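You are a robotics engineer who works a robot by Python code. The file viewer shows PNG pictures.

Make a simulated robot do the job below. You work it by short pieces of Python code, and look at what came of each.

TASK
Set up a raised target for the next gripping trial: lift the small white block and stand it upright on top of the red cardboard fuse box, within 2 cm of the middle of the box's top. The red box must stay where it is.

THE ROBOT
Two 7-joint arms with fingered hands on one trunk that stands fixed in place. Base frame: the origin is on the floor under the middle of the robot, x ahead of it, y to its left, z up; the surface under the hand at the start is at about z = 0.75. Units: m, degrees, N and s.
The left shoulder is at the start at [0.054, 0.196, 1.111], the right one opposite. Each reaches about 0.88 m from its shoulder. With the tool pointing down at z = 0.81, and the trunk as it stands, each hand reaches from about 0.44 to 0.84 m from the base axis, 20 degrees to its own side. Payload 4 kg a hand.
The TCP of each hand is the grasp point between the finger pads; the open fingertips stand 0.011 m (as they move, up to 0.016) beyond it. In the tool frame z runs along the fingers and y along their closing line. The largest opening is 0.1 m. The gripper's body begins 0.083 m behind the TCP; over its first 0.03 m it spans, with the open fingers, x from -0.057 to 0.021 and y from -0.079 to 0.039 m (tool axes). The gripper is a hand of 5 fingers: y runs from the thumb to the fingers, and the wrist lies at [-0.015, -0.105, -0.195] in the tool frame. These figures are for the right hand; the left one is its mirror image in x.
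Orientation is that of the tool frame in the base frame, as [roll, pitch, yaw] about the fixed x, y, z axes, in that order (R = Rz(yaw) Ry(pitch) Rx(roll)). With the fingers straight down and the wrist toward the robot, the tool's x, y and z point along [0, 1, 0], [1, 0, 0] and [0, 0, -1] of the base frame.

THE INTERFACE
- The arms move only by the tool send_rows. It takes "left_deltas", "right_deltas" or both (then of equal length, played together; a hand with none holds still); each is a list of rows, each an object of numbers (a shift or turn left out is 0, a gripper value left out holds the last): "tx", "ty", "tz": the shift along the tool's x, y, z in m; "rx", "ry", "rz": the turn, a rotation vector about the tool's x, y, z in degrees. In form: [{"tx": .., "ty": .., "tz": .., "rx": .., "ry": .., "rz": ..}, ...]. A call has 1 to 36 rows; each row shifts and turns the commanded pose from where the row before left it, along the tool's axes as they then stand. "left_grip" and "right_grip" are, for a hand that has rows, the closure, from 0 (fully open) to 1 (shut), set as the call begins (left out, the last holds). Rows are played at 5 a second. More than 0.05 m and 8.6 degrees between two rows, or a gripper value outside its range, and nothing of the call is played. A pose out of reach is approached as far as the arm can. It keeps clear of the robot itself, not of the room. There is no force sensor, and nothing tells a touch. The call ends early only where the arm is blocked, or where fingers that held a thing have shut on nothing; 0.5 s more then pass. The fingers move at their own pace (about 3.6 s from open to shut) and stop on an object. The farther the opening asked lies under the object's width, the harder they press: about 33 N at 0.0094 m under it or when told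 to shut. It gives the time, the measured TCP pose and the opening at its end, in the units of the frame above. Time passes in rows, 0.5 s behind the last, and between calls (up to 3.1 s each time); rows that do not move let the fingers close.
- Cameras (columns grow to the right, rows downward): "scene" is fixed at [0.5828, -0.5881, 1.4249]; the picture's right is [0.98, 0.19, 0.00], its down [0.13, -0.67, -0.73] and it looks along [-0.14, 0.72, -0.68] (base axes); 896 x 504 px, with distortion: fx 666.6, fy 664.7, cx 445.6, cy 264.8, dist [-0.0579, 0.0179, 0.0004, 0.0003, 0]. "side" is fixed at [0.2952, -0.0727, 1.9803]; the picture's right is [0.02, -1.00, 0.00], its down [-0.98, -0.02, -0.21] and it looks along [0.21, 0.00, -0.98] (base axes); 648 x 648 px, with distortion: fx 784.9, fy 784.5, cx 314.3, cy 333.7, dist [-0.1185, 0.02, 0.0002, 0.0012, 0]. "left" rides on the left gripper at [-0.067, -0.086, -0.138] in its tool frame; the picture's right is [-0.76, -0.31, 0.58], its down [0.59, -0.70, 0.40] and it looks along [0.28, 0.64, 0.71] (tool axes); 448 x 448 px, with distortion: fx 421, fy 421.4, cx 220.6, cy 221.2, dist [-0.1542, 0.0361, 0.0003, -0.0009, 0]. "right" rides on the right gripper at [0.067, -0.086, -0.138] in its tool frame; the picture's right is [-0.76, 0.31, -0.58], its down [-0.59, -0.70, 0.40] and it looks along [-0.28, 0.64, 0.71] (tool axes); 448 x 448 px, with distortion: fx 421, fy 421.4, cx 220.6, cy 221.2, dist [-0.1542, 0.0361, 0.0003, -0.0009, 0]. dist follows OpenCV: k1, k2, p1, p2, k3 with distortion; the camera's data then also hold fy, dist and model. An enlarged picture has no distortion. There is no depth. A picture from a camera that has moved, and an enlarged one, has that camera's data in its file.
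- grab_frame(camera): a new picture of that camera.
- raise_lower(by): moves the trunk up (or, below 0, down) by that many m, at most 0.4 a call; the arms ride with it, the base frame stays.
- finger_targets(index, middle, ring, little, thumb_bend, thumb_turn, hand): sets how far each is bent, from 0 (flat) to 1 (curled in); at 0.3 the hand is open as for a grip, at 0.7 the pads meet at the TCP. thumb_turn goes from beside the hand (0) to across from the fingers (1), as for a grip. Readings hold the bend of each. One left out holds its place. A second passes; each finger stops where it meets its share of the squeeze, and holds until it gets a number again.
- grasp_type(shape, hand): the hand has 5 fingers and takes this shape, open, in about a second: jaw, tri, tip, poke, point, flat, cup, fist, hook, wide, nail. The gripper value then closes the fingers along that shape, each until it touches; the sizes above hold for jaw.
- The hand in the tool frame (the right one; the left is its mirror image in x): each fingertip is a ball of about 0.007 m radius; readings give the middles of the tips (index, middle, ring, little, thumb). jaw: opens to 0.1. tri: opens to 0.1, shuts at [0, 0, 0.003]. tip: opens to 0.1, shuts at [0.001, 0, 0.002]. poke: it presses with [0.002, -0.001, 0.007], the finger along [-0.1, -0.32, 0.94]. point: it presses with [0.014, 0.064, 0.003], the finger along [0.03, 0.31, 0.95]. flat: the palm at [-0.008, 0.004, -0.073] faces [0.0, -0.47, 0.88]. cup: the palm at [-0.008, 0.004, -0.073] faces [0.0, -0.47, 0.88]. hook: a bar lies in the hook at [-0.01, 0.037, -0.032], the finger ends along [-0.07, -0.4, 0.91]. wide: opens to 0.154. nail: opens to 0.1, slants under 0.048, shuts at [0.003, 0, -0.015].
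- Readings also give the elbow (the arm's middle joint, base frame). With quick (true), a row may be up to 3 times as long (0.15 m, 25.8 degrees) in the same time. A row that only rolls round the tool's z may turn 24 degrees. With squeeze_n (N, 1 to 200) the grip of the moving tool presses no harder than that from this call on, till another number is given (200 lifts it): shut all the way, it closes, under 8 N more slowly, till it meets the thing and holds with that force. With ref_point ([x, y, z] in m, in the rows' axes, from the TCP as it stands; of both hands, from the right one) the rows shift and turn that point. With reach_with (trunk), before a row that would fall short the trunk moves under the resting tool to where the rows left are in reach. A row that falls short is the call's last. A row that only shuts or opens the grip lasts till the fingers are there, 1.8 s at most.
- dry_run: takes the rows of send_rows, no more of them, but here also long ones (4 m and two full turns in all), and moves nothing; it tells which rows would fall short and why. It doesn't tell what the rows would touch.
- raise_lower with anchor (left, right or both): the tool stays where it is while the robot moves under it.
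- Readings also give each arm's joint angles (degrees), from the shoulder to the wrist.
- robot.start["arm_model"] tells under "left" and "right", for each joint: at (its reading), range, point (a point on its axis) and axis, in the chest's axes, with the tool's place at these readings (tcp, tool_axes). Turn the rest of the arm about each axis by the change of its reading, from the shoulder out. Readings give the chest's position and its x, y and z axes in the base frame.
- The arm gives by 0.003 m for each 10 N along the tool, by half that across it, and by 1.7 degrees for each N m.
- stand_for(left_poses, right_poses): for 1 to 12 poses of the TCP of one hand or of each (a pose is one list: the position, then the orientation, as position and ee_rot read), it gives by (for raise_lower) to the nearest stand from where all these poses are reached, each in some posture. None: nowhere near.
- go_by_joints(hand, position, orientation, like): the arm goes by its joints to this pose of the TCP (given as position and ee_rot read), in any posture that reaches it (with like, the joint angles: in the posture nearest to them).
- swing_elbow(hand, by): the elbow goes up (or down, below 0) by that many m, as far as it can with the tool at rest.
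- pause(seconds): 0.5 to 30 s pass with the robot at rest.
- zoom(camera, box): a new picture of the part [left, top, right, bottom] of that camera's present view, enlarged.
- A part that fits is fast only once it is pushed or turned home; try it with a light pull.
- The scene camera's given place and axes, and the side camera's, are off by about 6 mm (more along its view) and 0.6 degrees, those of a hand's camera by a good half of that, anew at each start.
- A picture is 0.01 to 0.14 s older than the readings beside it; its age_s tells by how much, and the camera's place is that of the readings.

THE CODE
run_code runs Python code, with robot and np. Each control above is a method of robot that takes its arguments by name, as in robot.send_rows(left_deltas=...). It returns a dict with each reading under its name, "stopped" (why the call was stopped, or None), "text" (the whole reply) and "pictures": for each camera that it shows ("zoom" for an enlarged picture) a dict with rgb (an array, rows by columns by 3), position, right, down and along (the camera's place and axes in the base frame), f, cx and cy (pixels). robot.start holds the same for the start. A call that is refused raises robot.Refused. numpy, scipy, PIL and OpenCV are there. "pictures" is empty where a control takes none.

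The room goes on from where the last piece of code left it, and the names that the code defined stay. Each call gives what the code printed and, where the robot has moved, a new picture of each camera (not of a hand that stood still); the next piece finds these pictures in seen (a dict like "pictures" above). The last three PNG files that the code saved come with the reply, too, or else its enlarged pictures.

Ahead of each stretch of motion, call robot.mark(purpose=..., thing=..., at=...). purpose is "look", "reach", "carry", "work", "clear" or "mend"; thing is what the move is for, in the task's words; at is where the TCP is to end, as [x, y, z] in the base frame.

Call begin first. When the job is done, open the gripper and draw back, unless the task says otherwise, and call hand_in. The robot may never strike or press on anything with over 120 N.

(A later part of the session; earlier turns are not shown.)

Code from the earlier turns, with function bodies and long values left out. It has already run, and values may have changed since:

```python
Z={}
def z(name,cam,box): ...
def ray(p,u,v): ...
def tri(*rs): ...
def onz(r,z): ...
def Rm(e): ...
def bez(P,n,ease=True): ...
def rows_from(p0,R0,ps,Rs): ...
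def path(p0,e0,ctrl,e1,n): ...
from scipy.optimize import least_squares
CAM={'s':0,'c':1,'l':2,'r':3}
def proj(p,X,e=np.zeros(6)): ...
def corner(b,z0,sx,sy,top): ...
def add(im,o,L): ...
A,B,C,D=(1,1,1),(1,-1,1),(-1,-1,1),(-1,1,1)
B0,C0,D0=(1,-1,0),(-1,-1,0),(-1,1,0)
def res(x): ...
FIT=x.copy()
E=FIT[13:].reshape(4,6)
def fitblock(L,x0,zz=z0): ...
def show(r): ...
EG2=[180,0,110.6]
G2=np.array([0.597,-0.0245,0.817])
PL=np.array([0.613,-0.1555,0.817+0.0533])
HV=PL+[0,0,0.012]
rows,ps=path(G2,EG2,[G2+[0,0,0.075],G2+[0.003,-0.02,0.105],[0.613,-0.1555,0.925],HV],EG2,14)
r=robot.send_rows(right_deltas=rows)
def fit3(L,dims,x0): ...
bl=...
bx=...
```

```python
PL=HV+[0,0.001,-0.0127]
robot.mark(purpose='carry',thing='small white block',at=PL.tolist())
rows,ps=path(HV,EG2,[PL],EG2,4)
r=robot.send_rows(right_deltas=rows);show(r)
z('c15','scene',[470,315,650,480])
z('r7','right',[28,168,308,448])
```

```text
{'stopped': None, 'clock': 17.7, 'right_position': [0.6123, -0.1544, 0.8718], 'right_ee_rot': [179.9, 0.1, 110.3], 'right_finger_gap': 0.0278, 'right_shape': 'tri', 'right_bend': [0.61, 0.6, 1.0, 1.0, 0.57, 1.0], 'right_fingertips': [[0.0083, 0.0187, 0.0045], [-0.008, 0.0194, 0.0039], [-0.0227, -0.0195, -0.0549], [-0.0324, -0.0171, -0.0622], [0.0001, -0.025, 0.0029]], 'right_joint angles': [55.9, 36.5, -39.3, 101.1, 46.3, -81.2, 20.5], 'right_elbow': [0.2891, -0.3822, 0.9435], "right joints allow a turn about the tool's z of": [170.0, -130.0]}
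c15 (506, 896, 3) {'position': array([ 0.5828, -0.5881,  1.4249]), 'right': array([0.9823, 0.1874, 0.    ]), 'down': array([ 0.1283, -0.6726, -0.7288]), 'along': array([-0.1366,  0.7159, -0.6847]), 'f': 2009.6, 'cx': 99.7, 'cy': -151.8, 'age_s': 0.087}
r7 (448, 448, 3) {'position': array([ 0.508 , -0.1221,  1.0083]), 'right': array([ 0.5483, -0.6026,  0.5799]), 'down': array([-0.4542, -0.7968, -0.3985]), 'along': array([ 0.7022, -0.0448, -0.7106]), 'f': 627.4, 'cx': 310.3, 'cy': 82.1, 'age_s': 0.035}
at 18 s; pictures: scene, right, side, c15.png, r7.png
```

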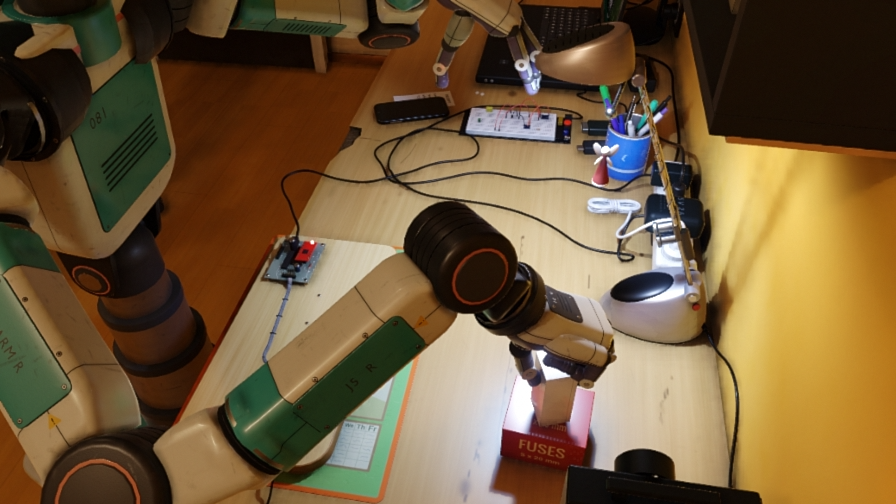

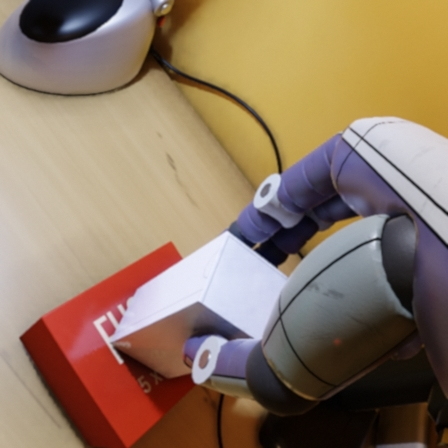

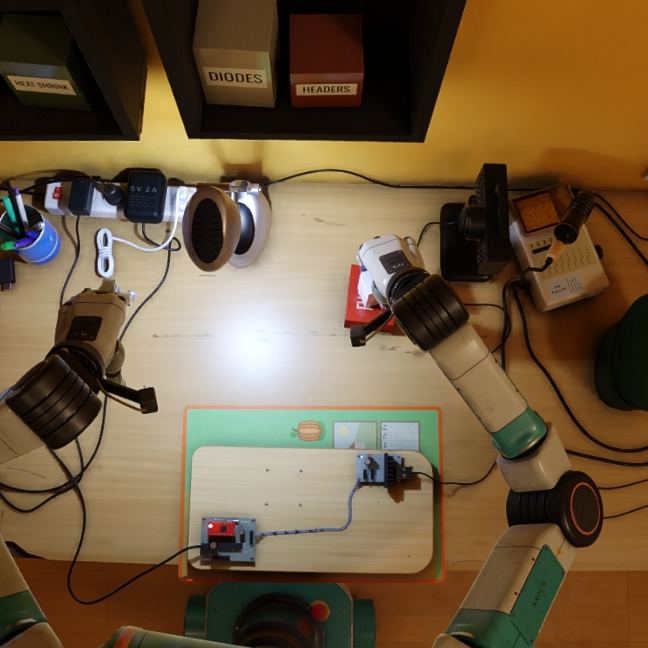

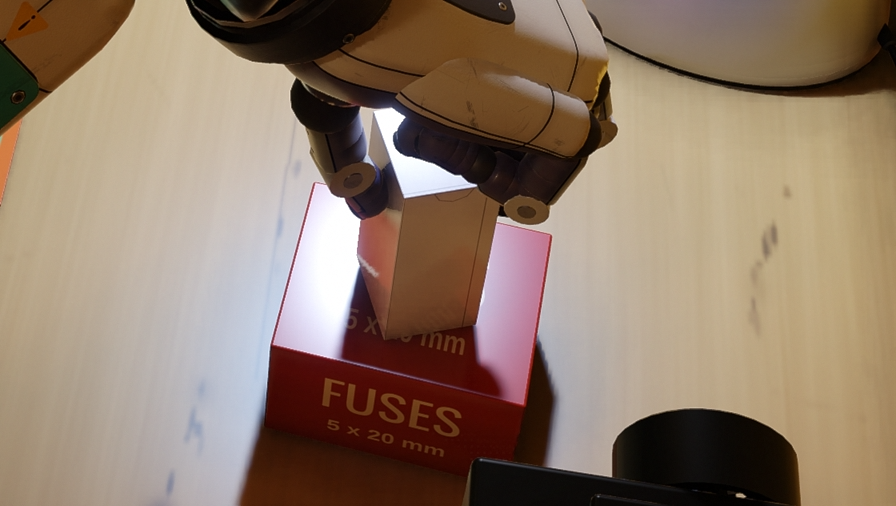

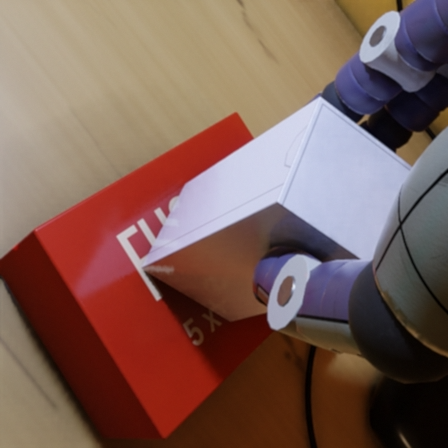

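```python
END=np.array([0.535,-0.19,0.985])
robot.mark(purpose='clear',thing='small white block',at=END.tolist())
r=robot.send_rows(right_deltas=[{'tx':0}],right_grip=0.3);show(r)
z('c16','scene',[470,315,650,480])
```

```text
{'stopped': None, 'clock': 19.6, 'right_position': [0.6121, -0.1554, 0.8707], 'right_ee_rot': [179.9, 0.1, 110.3], 'right_finger_gap': 0.0709, 'right_shape': 'tri', 'right_bend': [0.42, 0.42, 0.94, 0.96, 0.42, 0.99], 'right_fingertips': [[0.0091, 0.0417, 0.0041], [-0.0094, 0.0423, 0.004], [-0.0241, -0.0173, -0.0416], [-0.0329, -0.0165, -0.0489], [0.0004, -0.0431, 0.0026]], 'right_joint angles': [55.8, 36.5, -39.4, 101.1, 46.3, -81.2, 20.5], 'right_elbow': [0.2891, -0.3822, 0.9435], "right joints allow a turn about the tool's z of": [170.0, -130.0]}
c16 (506, 896, 3) {'position': array([ 0.5828, -0.5881,  1.4249]), 'right': array([0.9823, 0.1874, 0.    ]), 'down': array([ 0.1283, -0.6726, -0.7288]), 'along': array([-0.1366,  0.7159, -0.6847]), 'f': 2009.6, 'cx': 99.7, 'cy': -151.8, 'age_s': 0.114}
at 20 s; pictures: scene, right, side, c16.png
```

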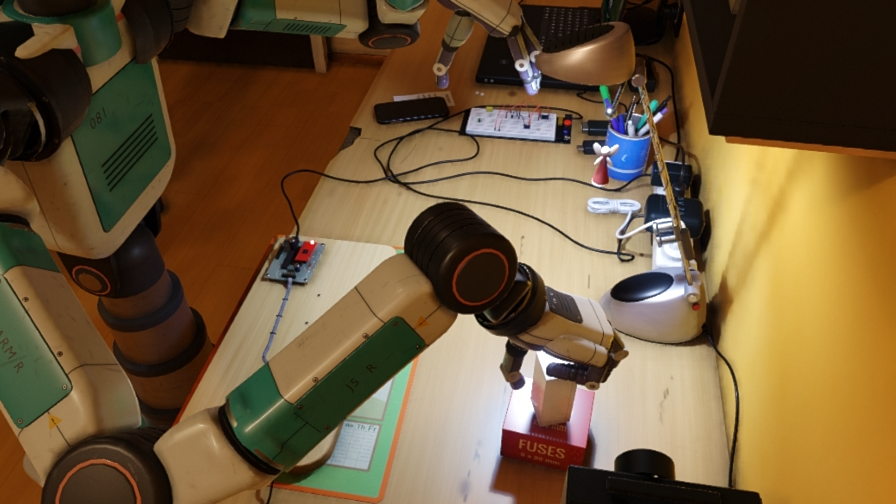

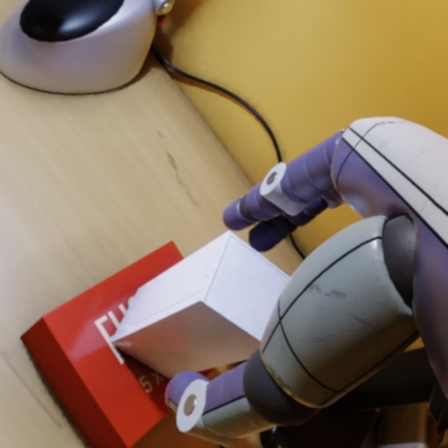

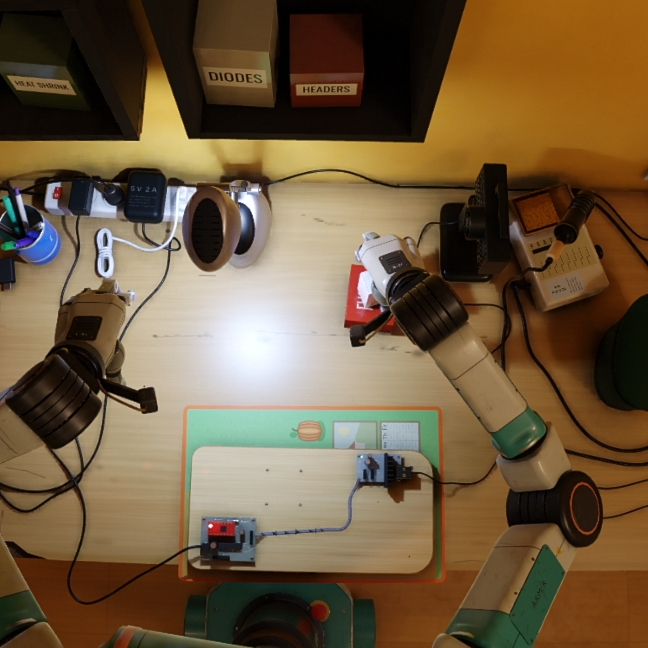

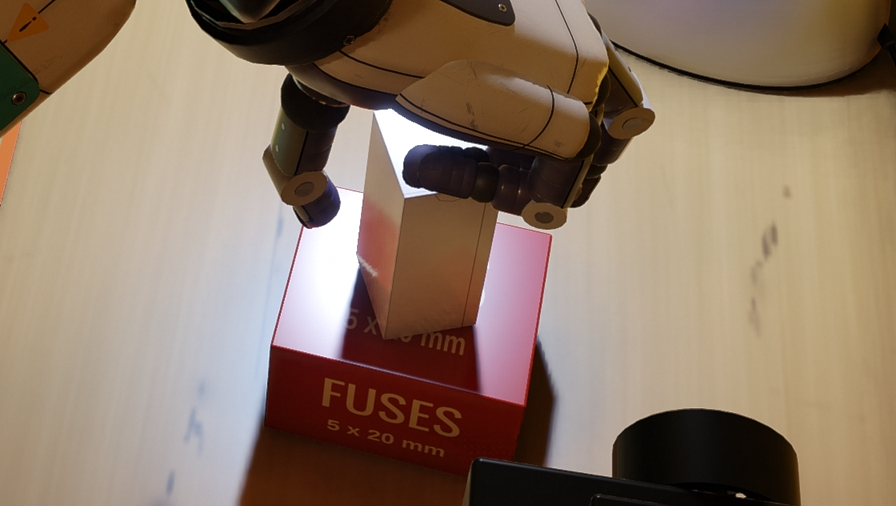

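```python
END=np.array([0.515,-0.22,0.985])
rows,ps=path(PL,EG2,[PL+[0,0,0.07],PL+[0,0,0.115],END],[180,0,100],10)
d=robot.dry_run(right_deltas=rows)['text'];print(ps,d)
assert 'every row is in reach' in d
robot.mark(purpose='clear',thing='small white block',at=END.tolist())
r=robot.send_rows(right_deltas=rows,right_grip=0.0);show(r)
z('c17','scene',[470,315,650,480])
z('s6','side',[235,240,435,360])
```

```text
[[ 0.613  -0.1545  0.8751]
 [ 0.6129 -0.1546  0.8902]
 [ 0.6119 -0.1552  0.9124]
 [ 0.6073 -0.1583  0.9386]
 [ 0.5937 -0.1674  0.9626]
 [ 0.5723 -0.1817  0.9764]
 [ 0.5505 -0.1963  0.9823]
 [ 0.5321 -0.2086  0.9844]
 [ 0.5196 -0.2169  0.9849]
 [ 0.515  -0.22    0.985 ]] every row is in reach
right fingertips at the last pose, as now bent (base frame): [[0.554, -0.204, 0.982], [0.557, -0.222, 0.982], [0.502, -0.246, 1.027], [0.504, -0.255, 1.035], [0.472, -0.227, 0.982]]
{'stopped': None, 'clock': 21.9, 'right_position': [0.5137, -0.2202, 0.9852], 'right_ee_rot': [179.5, 0.2, 100.2], 'right_finger_gap': 0.0998, 'right_shape': 'tri', 'right_bend': [0.3, 0.3, 0.93, 0.96, 0.28, 0.98], 'right_fingertips': [[0.009, 0.0552, 0.0002], [-0.0094, 0.0569, 0.0038], [-0.0229, -0.0171, -0.0394], [-0.0329, -0.0165, -0.0489], [-0.0002, -0.0578, 0.003]], 'right_joint angles': [58.2, 50.0, -27.6, 123.0, 57.2, -99.6, 36.2], 'right_elbow': [0.2512, -0.4518, 0.9891], "right joints allow a turn about the tool's z of": [140.0, -200.0]}
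c17 (506, 896, 3) {'position': array([ 0.5828, -0.5881,  1.4249]), 'right': array([0.9823, 0.1874, 0.    ]), 'down': array([ 0.1283, -0.6726, -0.7288]), 'along': array([-0.1366,  0.7159, -0.6847]), 'f': 2009.6, 'cx': 99.7, 'cy': -151.8, 'age_s': 0.073}
s6 (648, 648, 3) {'position': array([ 0.2952, -0.0727,  1.9803]), 'right': array([ 0.0194, -0.9998,  0.    ]), 'down': array([-0.978 , -0.0189, -0.2078]), 'along': array([ 0.2077,  0.004 , -0.9782]), 'f': 2533.7, 'cx': 256.8, 'cy': 433.3, 'age_s': 0.089}
at 22 s; pictures: scene, right, side, c17.png, s6.png
```

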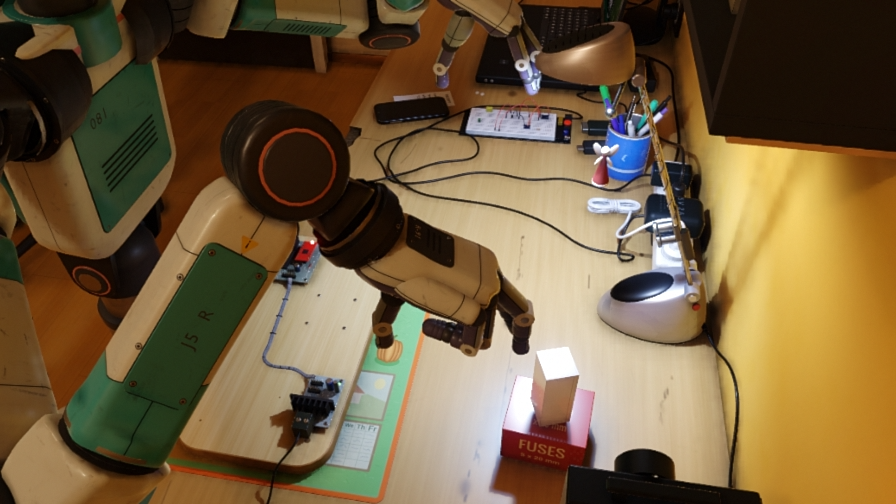

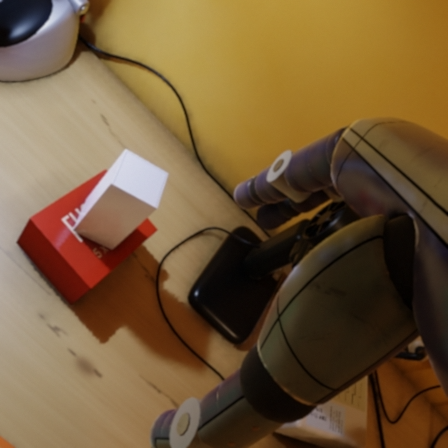

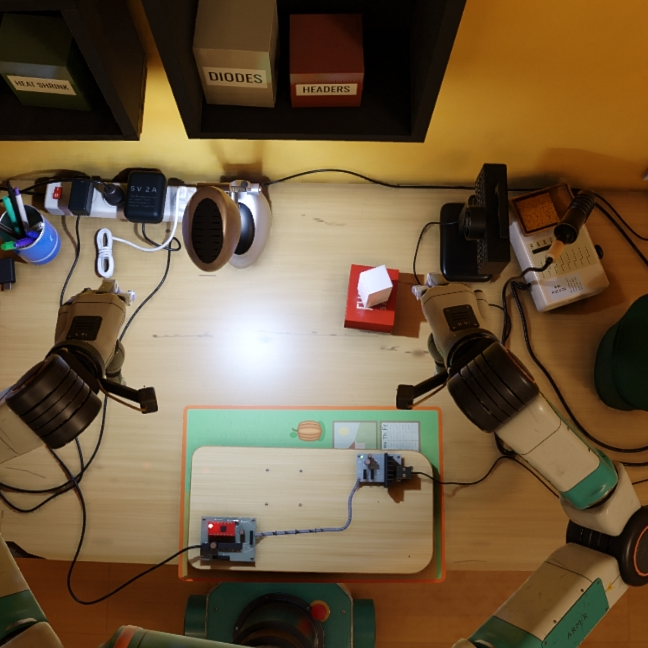

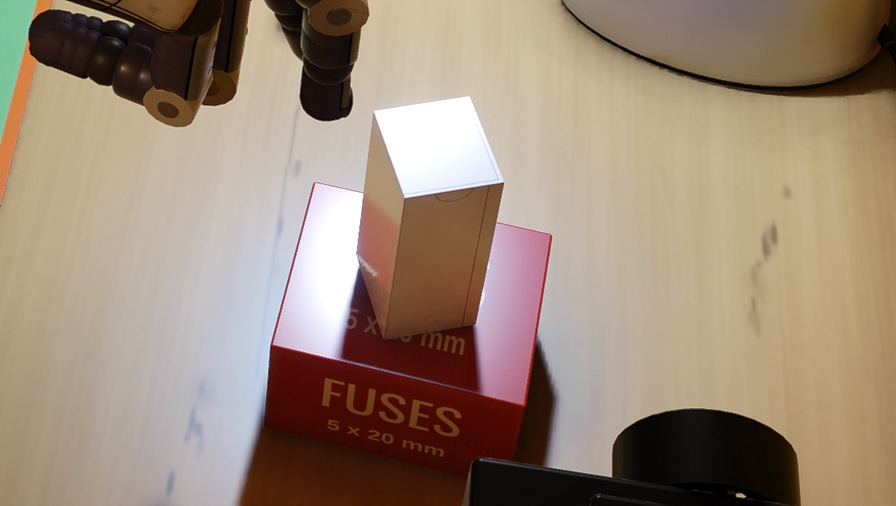

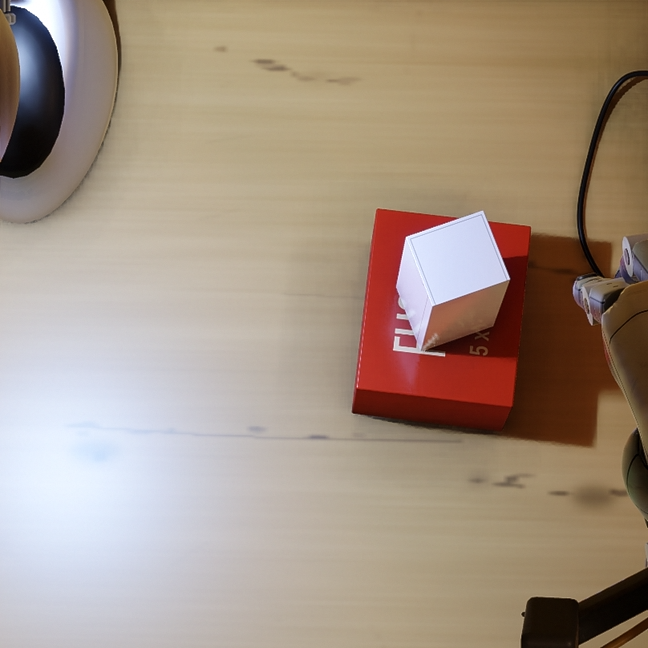

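```python
bl=fit3([('c17',A,(470,96)),('c17',B,(504,182)),('c17',C,(405,198)),('c17',D,(374,111)),('c17',C0,(386,340)),('c17',B0,(476,324)),('c17',D0,(357,256)),('s6',A,(406,237)),('s6',B,(483,211)),('s6',C,(510,279)),('s6',D,(433,305)),('s6',D0,(420,350))],FIT[4:7],[0.61,-0.155,0.36,0.81])
print('offset',bl[:2]-FIT[7:9],'base above box top',bl[3]-FIT[0]-FIT[12])
```

```text
[ 0.6123 -0.1559  0.3595  0.8061] 20.6 [ 0.3  0.8  1.1 -0.4  1.  -0.8  0.8  0.3 -1.4 -0.2  0.1  0.6 -0.4 -0.7
  0.1  0.3 -0.1 -0.3 -0.2  0.1 -0.4  1.1  1.2  0.9]
offset [ 0.0002 -0.0004] base above box top -0.0002787792125086494
at 22 s; pictures: none, as the robot has not moved
```

Request:
hand_in()

```text
Handed in.
```

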